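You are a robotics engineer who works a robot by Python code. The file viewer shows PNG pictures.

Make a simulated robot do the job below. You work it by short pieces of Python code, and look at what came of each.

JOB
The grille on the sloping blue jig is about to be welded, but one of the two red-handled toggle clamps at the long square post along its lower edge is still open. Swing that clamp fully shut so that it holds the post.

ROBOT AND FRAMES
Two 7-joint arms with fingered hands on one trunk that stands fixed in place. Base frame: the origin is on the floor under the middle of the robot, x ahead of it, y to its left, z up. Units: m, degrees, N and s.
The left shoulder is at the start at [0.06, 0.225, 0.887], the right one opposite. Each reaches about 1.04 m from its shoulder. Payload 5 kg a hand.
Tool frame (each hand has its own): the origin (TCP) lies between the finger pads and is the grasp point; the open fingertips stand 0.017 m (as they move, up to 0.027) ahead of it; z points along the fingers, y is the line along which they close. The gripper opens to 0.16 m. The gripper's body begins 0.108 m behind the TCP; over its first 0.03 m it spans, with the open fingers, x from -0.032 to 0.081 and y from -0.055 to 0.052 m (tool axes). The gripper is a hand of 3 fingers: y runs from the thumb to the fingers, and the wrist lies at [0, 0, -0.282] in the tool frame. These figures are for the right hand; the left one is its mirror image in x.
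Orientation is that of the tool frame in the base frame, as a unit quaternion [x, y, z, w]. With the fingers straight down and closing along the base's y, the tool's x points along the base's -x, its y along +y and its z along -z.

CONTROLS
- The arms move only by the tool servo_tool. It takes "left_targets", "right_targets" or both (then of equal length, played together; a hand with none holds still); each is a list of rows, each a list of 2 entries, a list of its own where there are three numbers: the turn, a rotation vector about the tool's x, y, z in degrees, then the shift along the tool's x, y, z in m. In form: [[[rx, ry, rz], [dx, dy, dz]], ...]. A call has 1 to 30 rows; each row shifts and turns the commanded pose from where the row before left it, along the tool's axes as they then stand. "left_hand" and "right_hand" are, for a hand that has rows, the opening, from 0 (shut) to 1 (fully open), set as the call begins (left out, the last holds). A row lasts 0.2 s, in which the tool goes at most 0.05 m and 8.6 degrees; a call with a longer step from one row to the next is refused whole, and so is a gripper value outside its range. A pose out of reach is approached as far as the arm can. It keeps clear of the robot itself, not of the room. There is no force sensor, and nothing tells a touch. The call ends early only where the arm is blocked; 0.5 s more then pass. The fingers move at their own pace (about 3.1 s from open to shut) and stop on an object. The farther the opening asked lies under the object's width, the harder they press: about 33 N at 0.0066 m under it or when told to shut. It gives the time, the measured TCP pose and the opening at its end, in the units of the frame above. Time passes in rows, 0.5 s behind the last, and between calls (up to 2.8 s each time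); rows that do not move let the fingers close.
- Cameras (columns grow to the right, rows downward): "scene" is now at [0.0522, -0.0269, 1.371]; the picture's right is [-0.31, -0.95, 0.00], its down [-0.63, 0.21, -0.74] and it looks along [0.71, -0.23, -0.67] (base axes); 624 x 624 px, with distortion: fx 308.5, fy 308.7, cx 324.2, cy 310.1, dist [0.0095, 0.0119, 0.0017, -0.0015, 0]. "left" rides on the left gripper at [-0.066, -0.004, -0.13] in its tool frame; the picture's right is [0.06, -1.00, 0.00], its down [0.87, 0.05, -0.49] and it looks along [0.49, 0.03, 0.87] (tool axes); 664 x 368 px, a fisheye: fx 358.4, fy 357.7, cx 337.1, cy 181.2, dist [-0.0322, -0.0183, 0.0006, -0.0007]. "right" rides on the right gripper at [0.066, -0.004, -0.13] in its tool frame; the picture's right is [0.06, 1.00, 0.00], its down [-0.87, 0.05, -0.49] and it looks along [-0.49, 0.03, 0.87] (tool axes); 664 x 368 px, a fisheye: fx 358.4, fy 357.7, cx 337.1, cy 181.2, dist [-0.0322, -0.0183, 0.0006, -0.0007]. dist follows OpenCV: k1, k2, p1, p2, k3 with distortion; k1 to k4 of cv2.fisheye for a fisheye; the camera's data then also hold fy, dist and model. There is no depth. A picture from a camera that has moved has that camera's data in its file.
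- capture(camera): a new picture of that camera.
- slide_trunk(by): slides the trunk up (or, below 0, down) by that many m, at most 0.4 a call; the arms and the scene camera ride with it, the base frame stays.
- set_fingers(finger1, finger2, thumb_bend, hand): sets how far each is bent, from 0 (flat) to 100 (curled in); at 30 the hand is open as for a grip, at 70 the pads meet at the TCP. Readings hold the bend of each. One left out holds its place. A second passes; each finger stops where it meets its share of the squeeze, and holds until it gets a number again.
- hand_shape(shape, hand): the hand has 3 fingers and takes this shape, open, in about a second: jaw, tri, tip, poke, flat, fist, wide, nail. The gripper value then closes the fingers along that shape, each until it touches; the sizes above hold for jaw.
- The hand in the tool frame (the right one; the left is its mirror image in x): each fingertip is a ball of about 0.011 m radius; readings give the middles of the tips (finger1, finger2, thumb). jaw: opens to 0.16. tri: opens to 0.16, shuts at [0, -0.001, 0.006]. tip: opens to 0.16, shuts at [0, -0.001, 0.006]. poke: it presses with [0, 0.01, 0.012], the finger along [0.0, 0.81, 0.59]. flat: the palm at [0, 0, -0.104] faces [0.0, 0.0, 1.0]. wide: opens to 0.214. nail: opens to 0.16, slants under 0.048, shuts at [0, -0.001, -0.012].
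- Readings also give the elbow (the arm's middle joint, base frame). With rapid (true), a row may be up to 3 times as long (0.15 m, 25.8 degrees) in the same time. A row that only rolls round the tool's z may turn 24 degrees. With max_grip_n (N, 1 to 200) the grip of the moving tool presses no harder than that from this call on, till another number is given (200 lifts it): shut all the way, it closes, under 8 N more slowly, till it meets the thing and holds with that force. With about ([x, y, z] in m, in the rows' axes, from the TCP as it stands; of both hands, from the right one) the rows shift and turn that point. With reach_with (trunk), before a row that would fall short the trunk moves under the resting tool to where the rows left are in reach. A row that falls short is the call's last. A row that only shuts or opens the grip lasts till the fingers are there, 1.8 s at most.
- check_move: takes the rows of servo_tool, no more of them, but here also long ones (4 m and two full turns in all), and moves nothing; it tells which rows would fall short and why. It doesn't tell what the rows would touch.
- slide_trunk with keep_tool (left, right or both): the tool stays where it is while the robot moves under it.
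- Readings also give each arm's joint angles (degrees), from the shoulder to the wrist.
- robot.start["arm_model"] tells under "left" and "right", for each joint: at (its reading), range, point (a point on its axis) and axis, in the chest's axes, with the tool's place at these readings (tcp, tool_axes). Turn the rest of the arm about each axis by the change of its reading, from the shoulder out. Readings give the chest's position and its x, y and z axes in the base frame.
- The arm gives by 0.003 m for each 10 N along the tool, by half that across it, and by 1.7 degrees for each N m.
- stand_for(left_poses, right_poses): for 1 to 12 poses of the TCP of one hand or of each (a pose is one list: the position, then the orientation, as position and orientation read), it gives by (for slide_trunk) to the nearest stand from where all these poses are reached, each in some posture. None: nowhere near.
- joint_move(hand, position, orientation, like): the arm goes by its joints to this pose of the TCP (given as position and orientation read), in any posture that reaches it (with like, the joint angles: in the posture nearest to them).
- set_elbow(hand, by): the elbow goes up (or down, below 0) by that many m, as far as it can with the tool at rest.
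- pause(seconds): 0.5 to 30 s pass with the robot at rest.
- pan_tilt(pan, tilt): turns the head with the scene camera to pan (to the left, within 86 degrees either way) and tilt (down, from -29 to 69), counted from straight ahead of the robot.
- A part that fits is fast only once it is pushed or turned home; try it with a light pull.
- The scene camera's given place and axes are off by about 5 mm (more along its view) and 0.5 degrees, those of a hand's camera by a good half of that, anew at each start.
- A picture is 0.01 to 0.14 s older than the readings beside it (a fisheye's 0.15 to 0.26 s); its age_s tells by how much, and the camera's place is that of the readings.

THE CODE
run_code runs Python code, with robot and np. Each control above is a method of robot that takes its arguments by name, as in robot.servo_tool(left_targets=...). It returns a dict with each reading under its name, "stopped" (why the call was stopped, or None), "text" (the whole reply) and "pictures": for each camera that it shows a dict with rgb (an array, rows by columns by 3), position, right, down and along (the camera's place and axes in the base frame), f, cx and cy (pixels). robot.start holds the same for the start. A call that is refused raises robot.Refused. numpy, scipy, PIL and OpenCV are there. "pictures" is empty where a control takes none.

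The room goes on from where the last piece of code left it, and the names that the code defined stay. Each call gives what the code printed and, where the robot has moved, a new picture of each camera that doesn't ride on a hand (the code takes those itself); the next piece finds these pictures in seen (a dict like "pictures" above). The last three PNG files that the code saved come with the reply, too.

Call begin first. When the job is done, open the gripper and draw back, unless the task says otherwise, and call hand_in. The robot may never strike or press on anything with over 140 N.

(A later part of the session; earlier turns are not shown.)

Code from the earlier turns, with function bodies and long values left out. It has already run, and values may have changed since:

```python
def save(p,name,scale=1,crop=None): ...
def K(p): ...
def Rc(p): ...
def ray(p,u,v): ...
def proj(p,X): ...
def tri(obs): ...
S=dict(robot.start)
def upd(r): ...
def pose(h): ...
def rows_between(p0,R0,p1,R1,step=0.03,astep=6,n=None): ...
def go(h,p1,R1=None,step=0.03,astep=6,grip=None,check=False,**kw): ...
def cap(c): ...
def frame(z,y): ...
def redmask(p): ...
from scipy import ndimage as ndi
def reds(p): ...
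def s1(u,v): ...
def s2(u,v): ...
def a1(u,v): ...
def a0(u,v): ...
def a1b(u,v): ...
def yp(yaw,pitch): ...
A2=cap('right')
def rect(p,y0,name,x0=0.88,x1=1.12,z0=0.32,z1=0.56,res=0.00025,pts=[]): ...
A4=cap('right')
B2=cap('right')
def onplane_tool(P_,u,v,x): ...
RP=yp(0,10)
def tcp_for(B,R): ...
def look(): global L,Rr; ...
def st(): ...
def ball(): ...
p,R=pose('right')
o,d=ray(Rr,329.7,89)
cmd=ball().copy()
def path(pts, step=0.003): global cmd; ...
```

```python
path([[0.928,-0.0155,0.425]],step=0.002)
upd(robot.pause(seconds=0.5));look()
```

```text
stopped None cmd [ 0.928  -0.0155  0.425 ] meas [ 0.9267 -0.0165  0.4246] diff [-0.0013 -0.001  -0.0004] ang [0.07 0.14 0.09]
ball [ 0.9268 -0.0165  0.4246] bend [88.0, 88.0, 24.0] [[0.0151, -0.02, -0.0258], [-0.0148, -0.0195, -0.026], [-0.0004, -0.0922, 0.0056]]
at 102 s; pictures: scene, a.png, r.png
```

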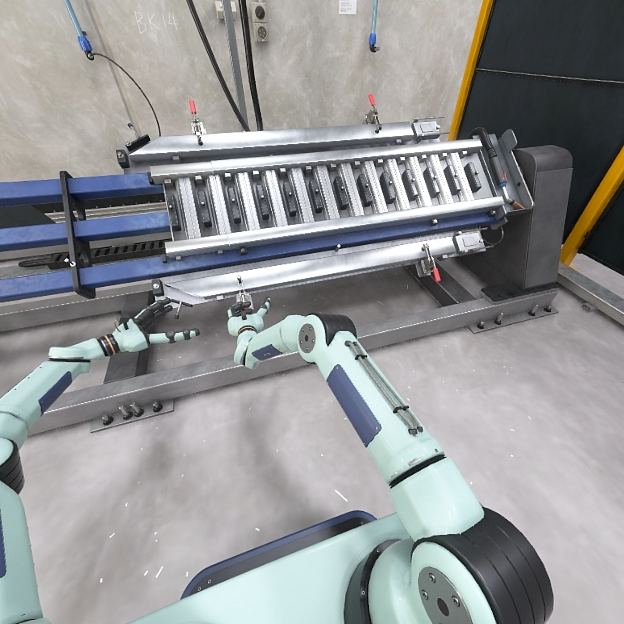

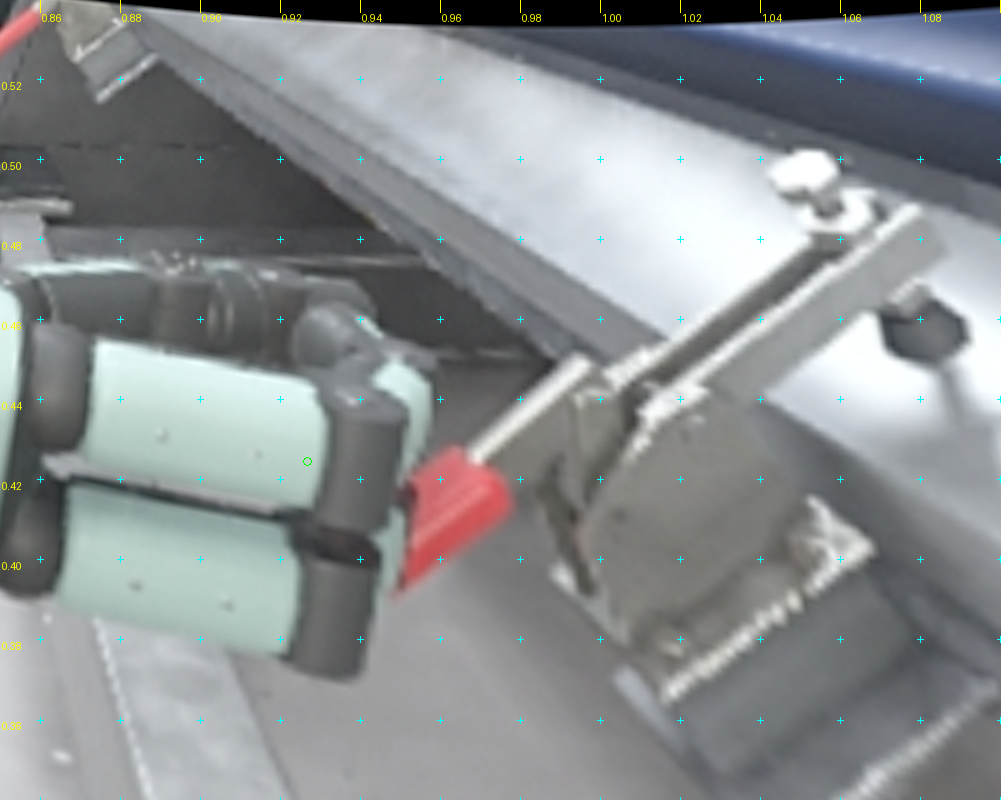

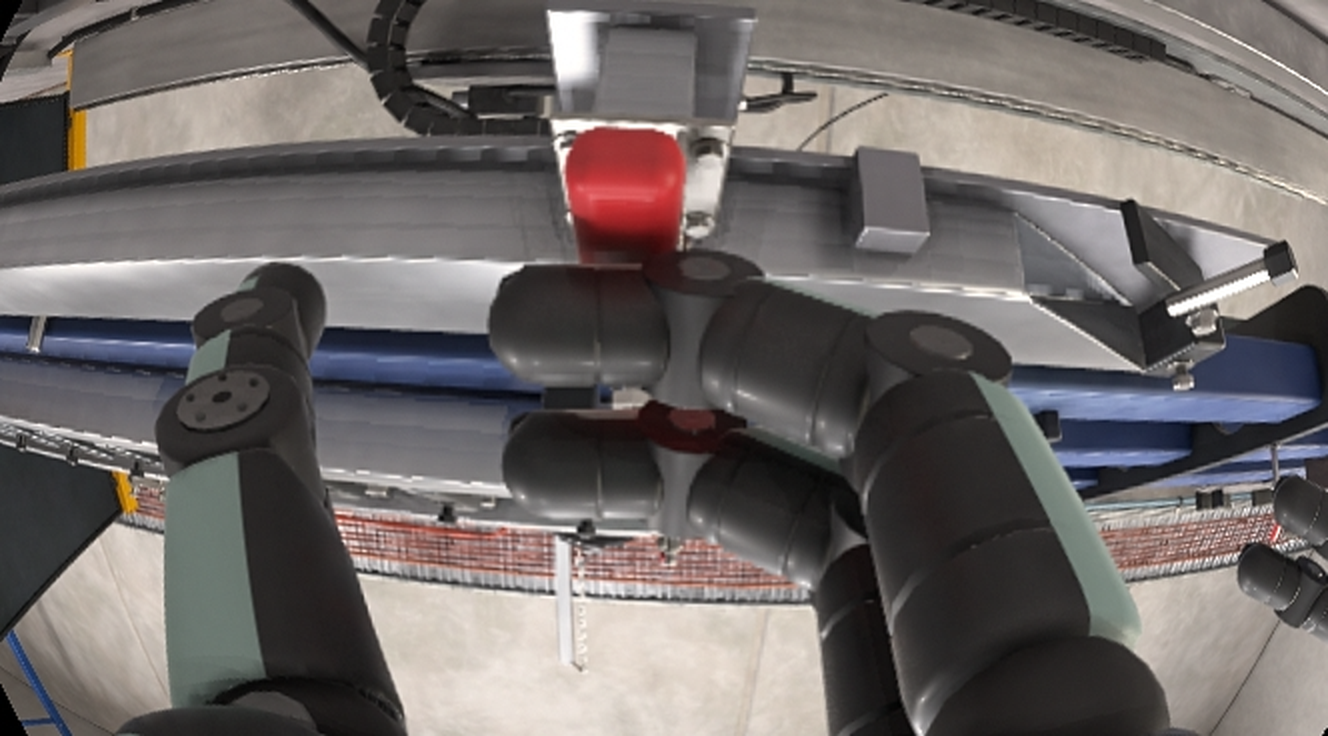

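```python
Lprev=L
path([[0.9285,-0.0155,0.421]],step=0.001)
upd(robot.pause(seconds=0.5));look()
```

```text
stopped None cmd [ 0.9285 -0.0155  0.421 ] meas [ 0.926  -0.0152  0.4227] diff [-0.0025  0.0003  0.0017] ang [-0.09  0.23  0.07]
ball [ 0.9273 -0.0164  0.4201] bend [88.0, 88.0, 24.0] [[0.0149, -0.0179, -0.0278], [-0.0148, -0.0195, -0.026], [-0.0004, -0.0922, 0.0056]]
at 104 s; pictures: scene, a.png, r.png
```

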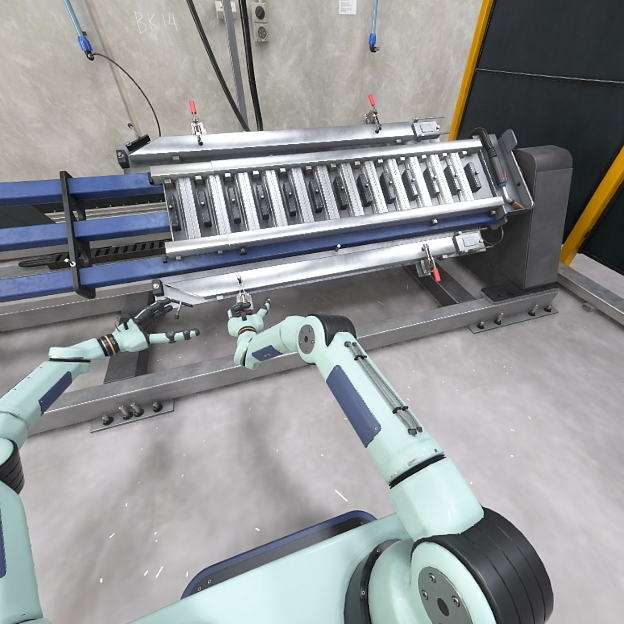

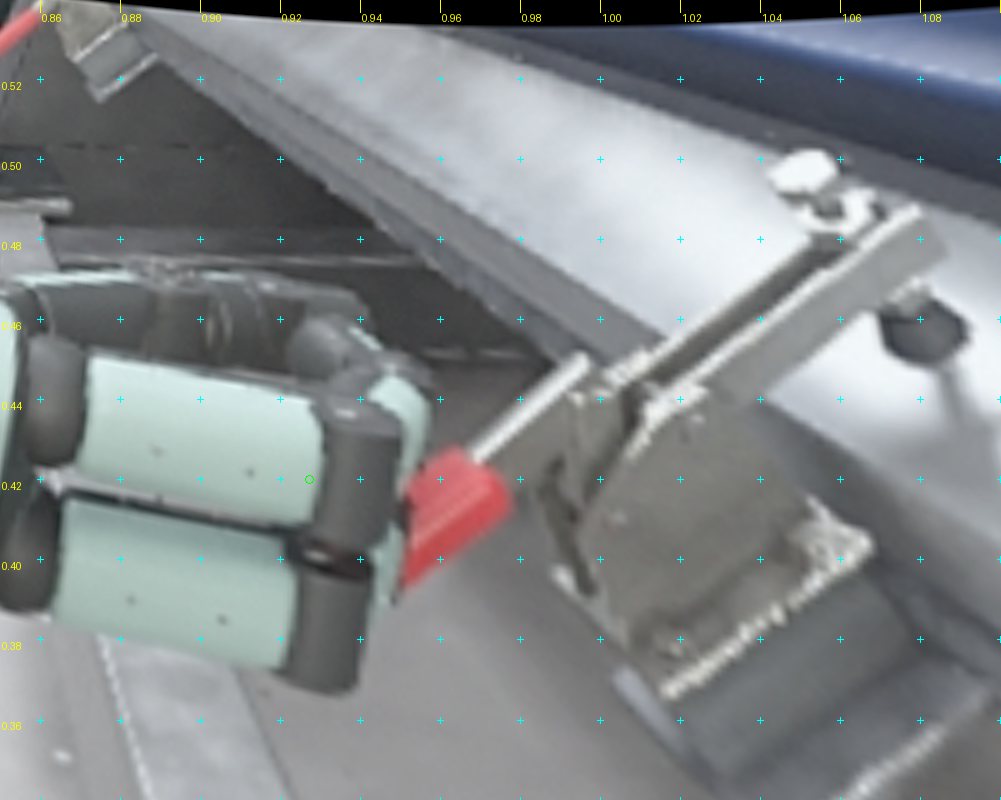

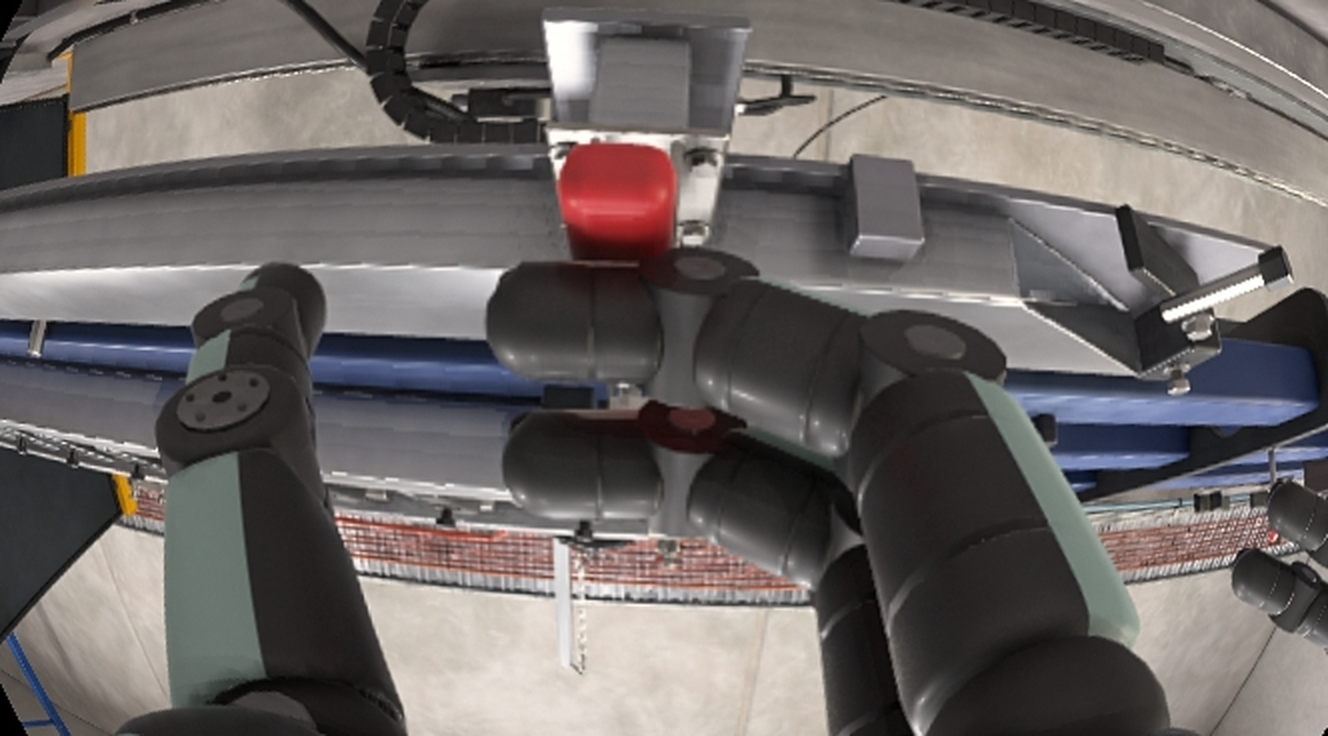

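```python
path([[0.931,-0.0155,0.4155]],step=0.001)
upd(robot.pause(seconds=0.5));look()
```

```text
stopped None cmd [ 0.931  -0.0155  0.4155] meas [ 0.928  -0.0109  0.4195] diff [-0.003   0.0046  0.004 ] ang [0.06 0.39 0.25]
ball [ 0.9273 -0.0182  0.4191] bend [88.0, 88.0, 24.0] [[0.0153, -0.0154, -0.03], [-0.0148, -0.0195, -0.026], [-0.0004, -0.0922, 0.0056]]
at 107 s; pictures: scene, a.png, r.png
```

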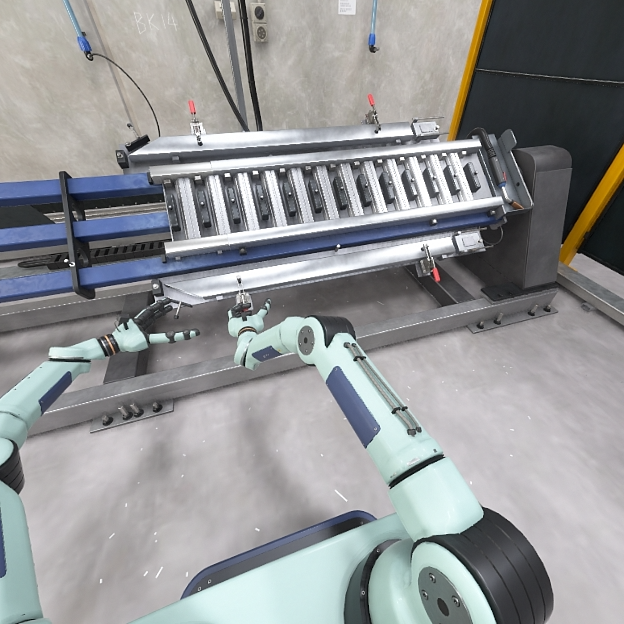

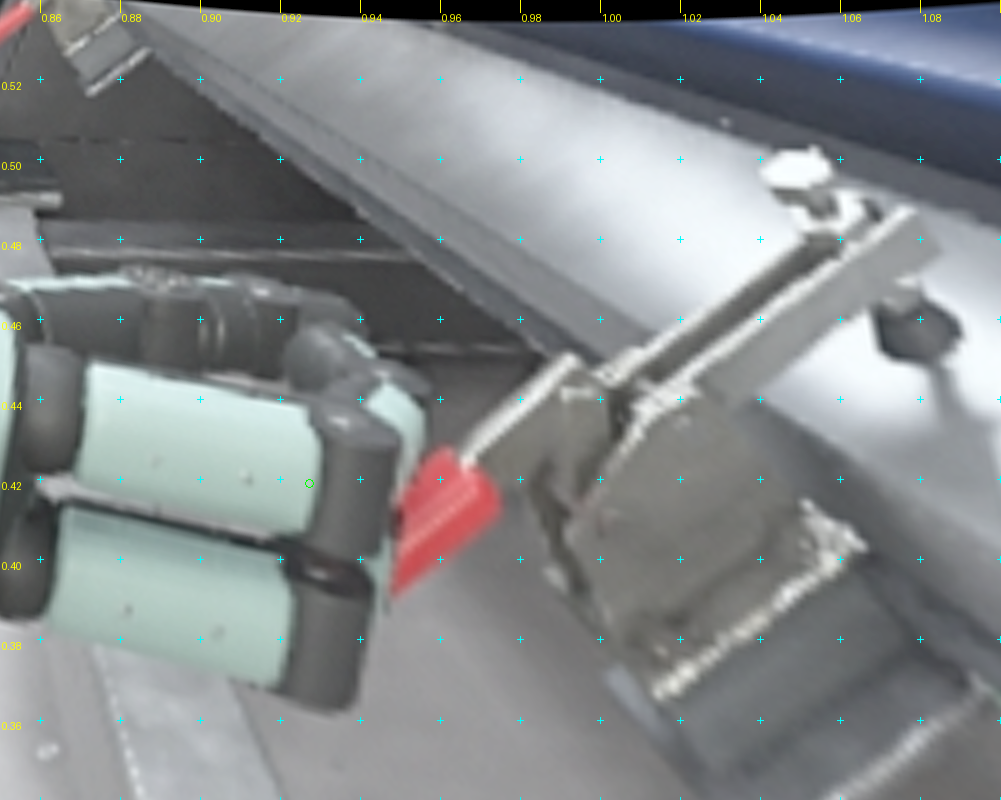

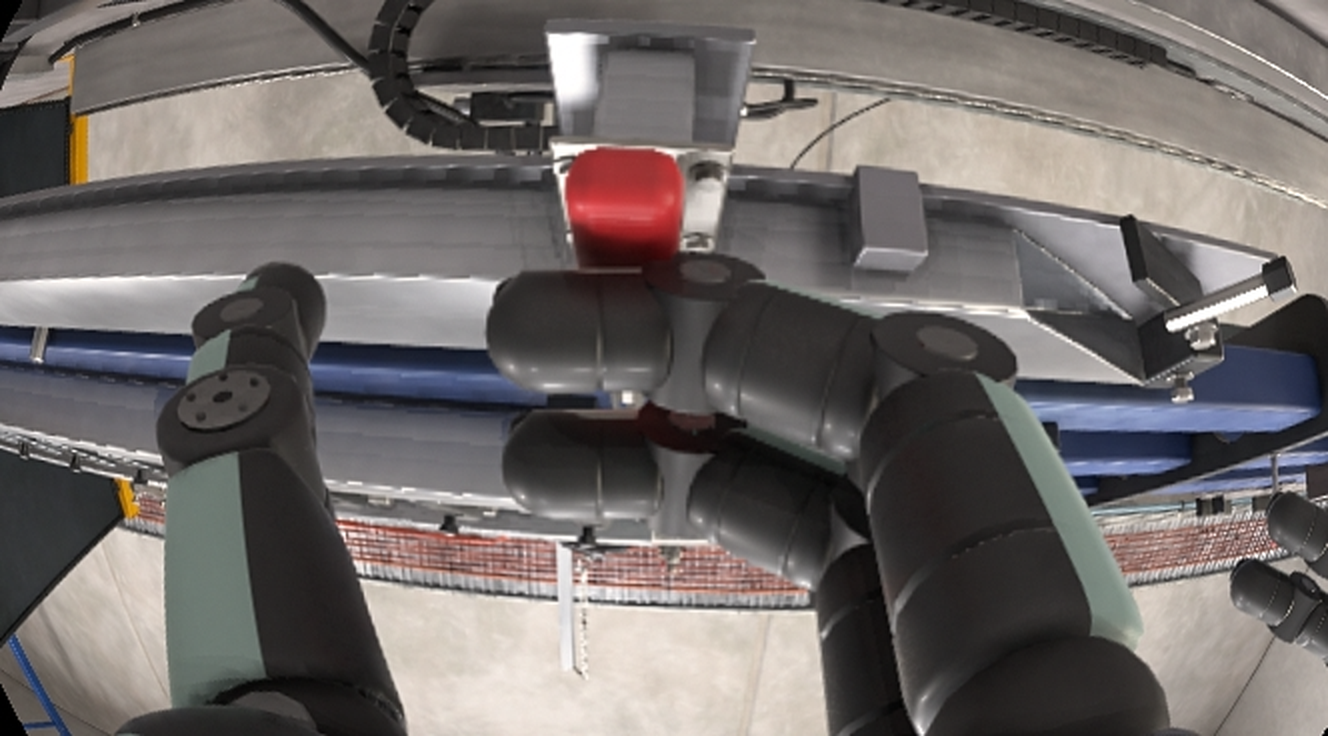

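```python
path([[0.926,-0.0155,0.426],[0.912,-0.0155,0.444]],step=0.004)
go('right',tcp_for([0.84,-0.05,0.49],RP),RP,step=0.02)
upd(robot.pause(seconds=1.0));look()
rect(L,-0.021,'a.png')
```

```text
stopped None cmd [ 0.912  -0.0155  0.444 ] meas [ 0.9113 -0.0166  0.4443] diff [-0.0007 -0.0011  0.0003] ang [0.24 0.14 0.1 ]
right at [ 0.868  -0.0412  0.5002] err [-0.0002 -0.0002 -0.0001] ang 0.13 j [-6.0, 67.0, 10.3, 92.7, 37.5, -74.3, -104.7] elb [0.444, -0.2215, 0.8188]
ball [ 0.84   -0.0502  0.4895] bend [88.0, 88.0, 24.0] [[0.0155, -0.0204, -0.0266], [-0.0148, -0.0195, -0.026], [-0.0004, -0.0922, 0.0056]]
at 112 s; pictures: scene, r.png, a.png
```

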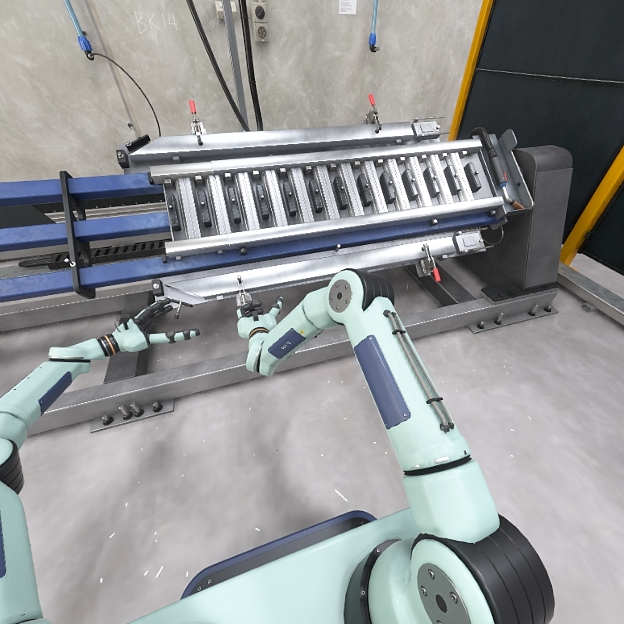

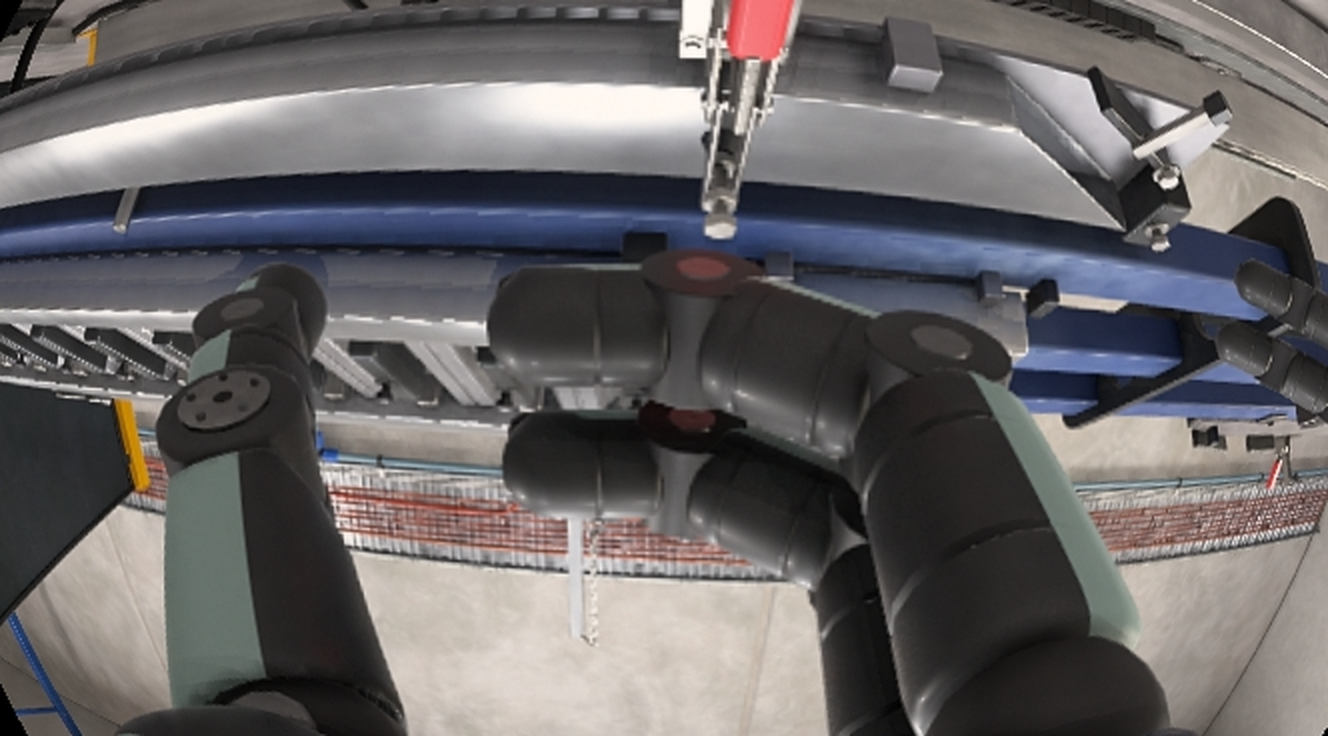

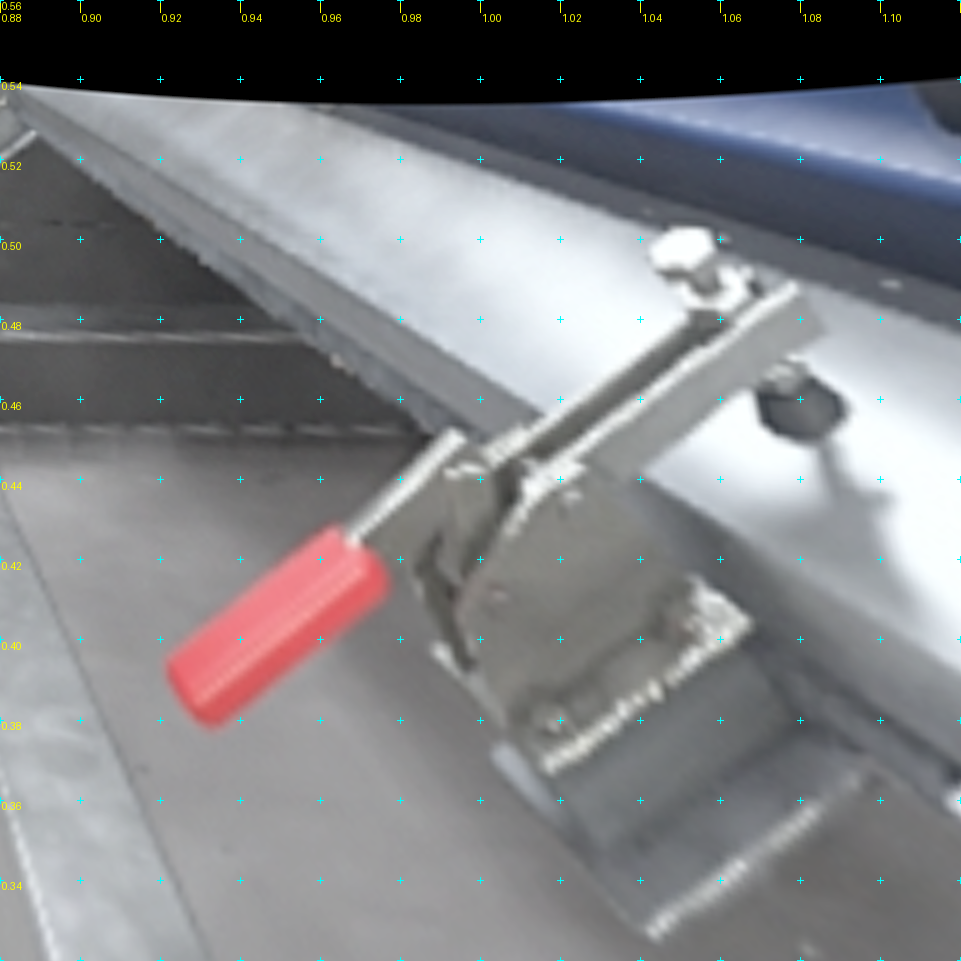

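```python
go('left',[0.76,0.25,0.55],yp(-45,25))
go('left',[0.62,0.27,0.60],yp(-15,55))
go('right',[0.80,-0.18,0.54],yp(15,25))
upd(robot.set_fingers(finger1=30,finger2=30,hand='right'));upd(robot.pause(seconds=2.5));st()
upd(robot.hand_shape(shape='jaw',hand='right'))
upd(robot.servo_tool(right_targets=[[[0,0,0],[0,0,0]]]*8,right_hand=1.0));st()
go('right',[0.86,-0.215,0.53],yp(40,38))
upd(robot.pause(seconds=1.0))
C2=cap('right');rect(C2,-0.019,'a.png');rect(B2,-0.8267,'b.png');save(C2,'r.png',2)
def ang(p,y0):
    m=redmask(p);l,n=ndi.label(m);i=np.argmax(np.bincount(l.ravel())[1:])+1
    ys,xs=np.nonzero(l==i);Q=[]
    for u,v in zip(xs,ys):
        o,d=ray(p,u,v);Q.append((o+d*(y0-o[1])/d[1])[[0,2]])
    Q=np.array(Q);w,V=np.linalg.eigh(np.cov(Q.T));return Q.mean(0).round(4),np.degrees(np.arctan(V[1,1]/V[0,1])).round(1)
print('mine',ang(C2,-0.019),'reference',ang(B2,-0.8267))
```

```text
left at [0.7596 0.2483 0.5499] err [-0.0004 -0.0017 -0.0001] ang 0.42 j [54.9, 51.7, 52.0, 97.4, 16.6, 18.9, -13.9] elb [0.2769, 0.5409, 0.816]
left at [0.6201 0.2709 0.5992] err [ 0.0001  0.0009 -0.0008] ang 0.48 j [-15.3, 13.4, -23.0, 121.9, -1.0, 12.8, 57.8] elb [0.1853, 0.3351, 1.0508]
right at [ 0.8007 -0.1776  0.5397] err [ 0.0007  0.0024 -0.0003] ang 0.72 j [9.8, 42.1, 8.1, 110.6, 0.3, -38.8, -103.7] elb [0.3539, -0.3614, 0.926]
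fingers 0.1685 [30.0, 30.0, 29.0] [[0.015, 0.09, 0.0057], [-0.0151, 0.09, 0.0063], [-0.0004, -0.0922, 0.0056]]
jaw 0.1595 [30.0, 30.0, 29.0] [[0.015, 0.09, 0.0057], [-0.0151, 0.09, 0.0063], [-0.0004, -0.0922, 0.0056]]
right at [ 0.8597 -0.2178  0.5282] err [-0.0003 -0.0028 -0.0018] ang 0.52 j [38.0, 60.8, 51.8, 75.0, -46.7, 30.4, -133.9] elb [0.366, -0.4724, 0.7846]
mine (array([0.9497, 0.4099]), np.float64(37.2)) reference (array([0.9416, 0.4115]), np.float64(36.7))
at 127 s; pictures: scene, a.png, b.png, r.png
```

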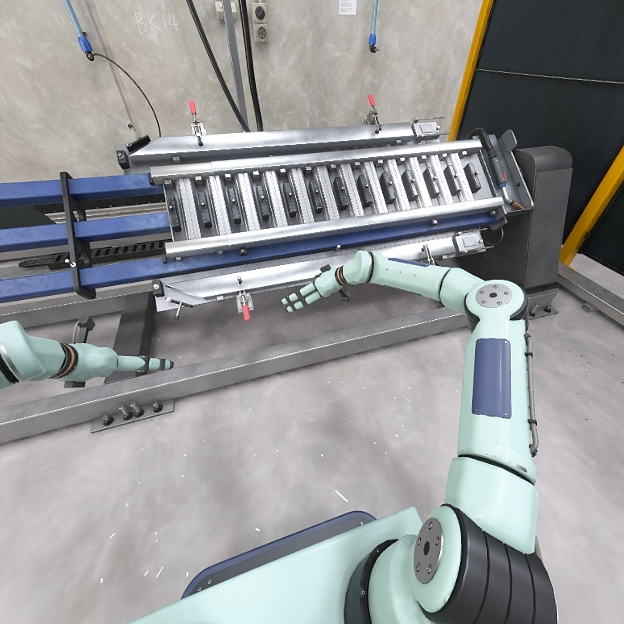

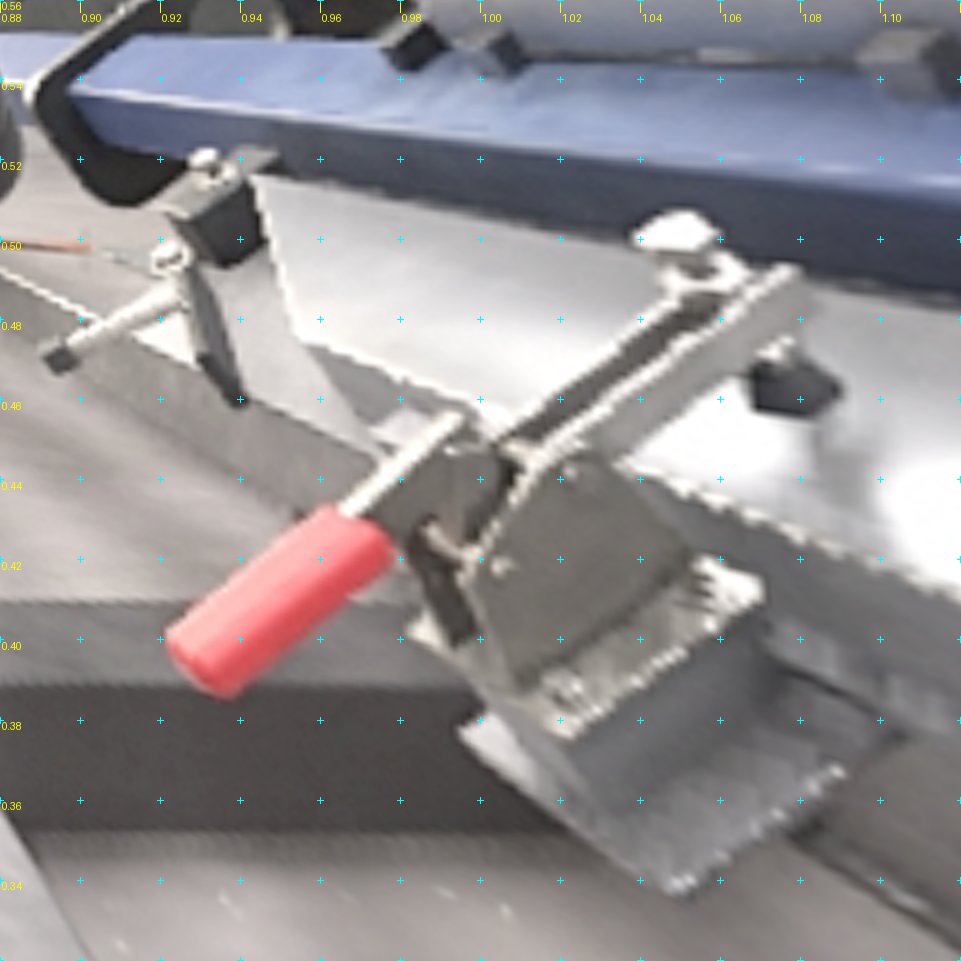

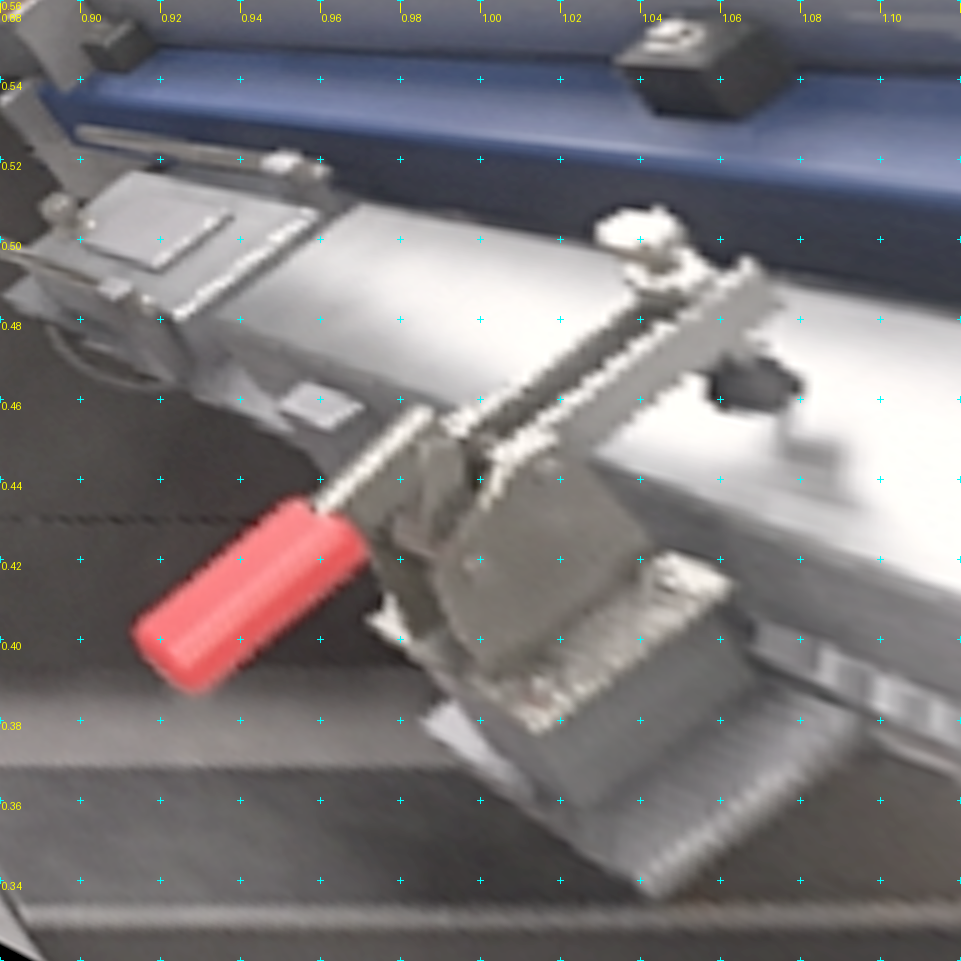

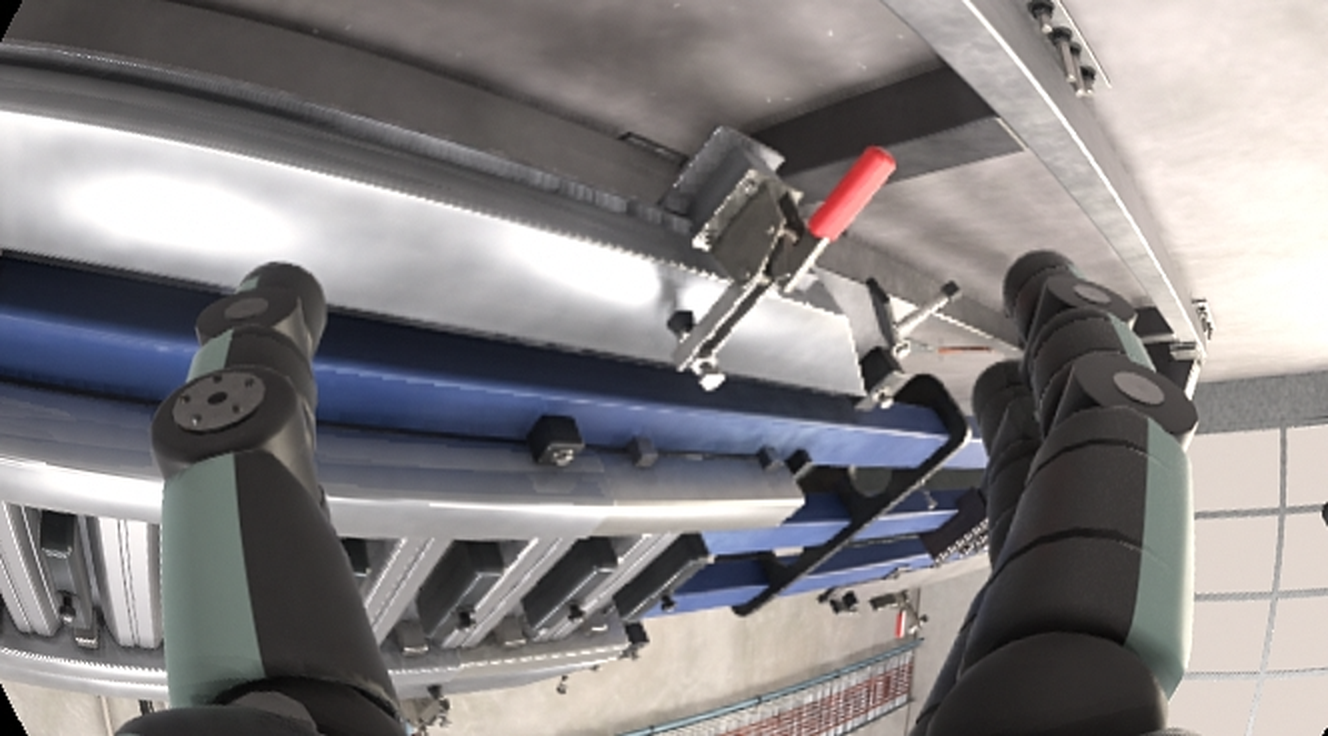

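```python
go('right',[0.76,-0.26,0.57],yp(20,42))
go('right',[0.64,-0.30,0.60],yp(5,55))
upd(robot.pause(seconds=2));st()
F=cap('scene');save(F,'s.png',3,(110,80,530,350))
```

```text
right at [ 0.76   -0.2598  0.5724] err [0.     0.0002 0.0024] ang 0.25 j [20.6, 30.8, 15.9, 105.8, -39.2, 0.8, -89.5] elb [0.2861, -0.4059, 0.9701]
right at [ 0.6391 -0.3014  0.5981] err [-0.0009 -0.0014 -0.0019] ang 0.4 j [-7.1, 14.9, -13.7, 119.5, -41.7, 13.7, -74.6] elb [0.2002, -0.3469, 1.0477]
jaw 0.1595 [30.0, 30.0, 29.0] [[0.015, 0.09, 0.0057], [-0.0151, 0.09, 0.0063], [-0.0004, -0.0922, 0.0056]]
at 132 s; pictures: scene, s.png
```

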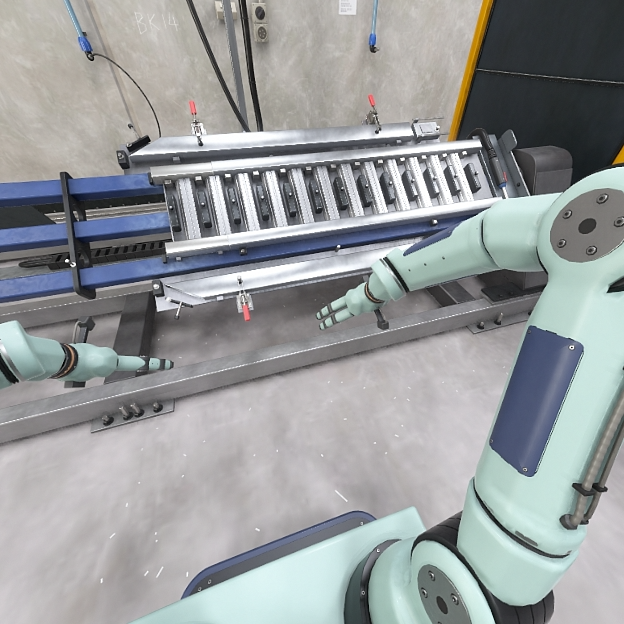

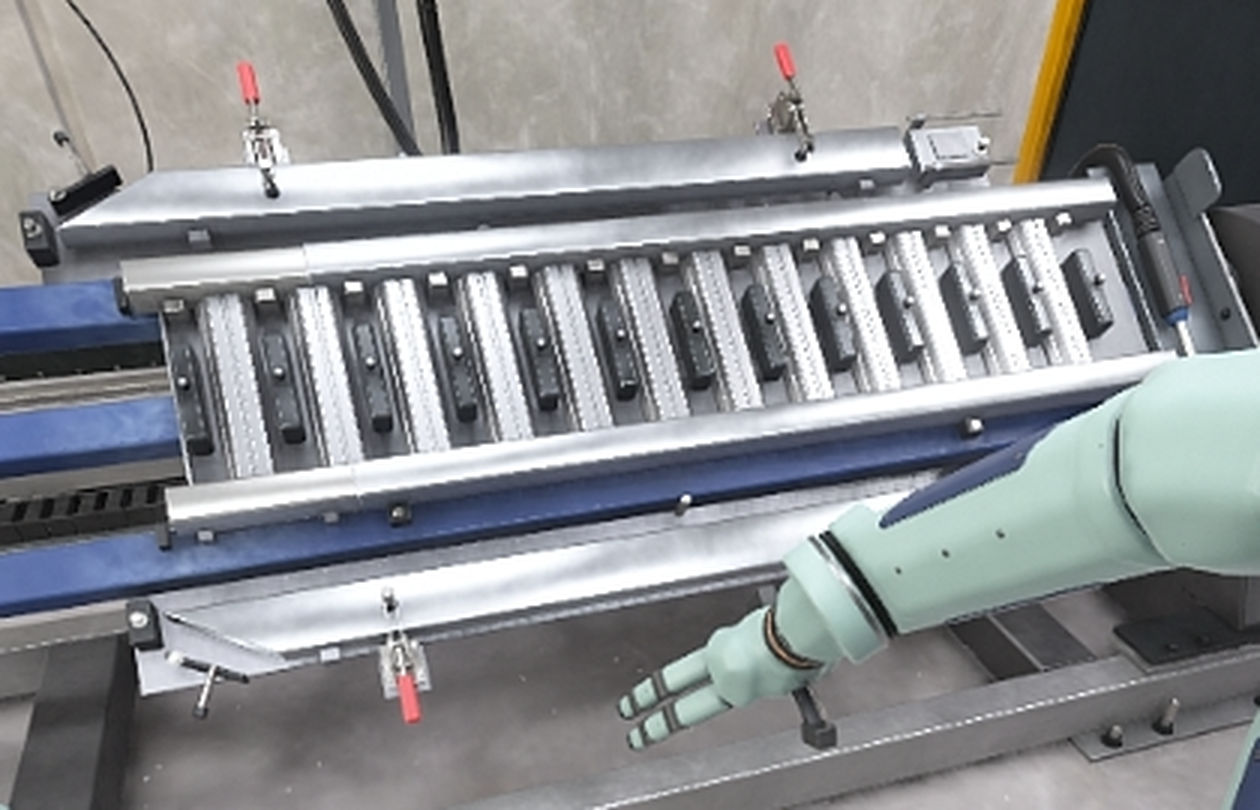

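Request:
hand_in()

```text
Handed in.
```

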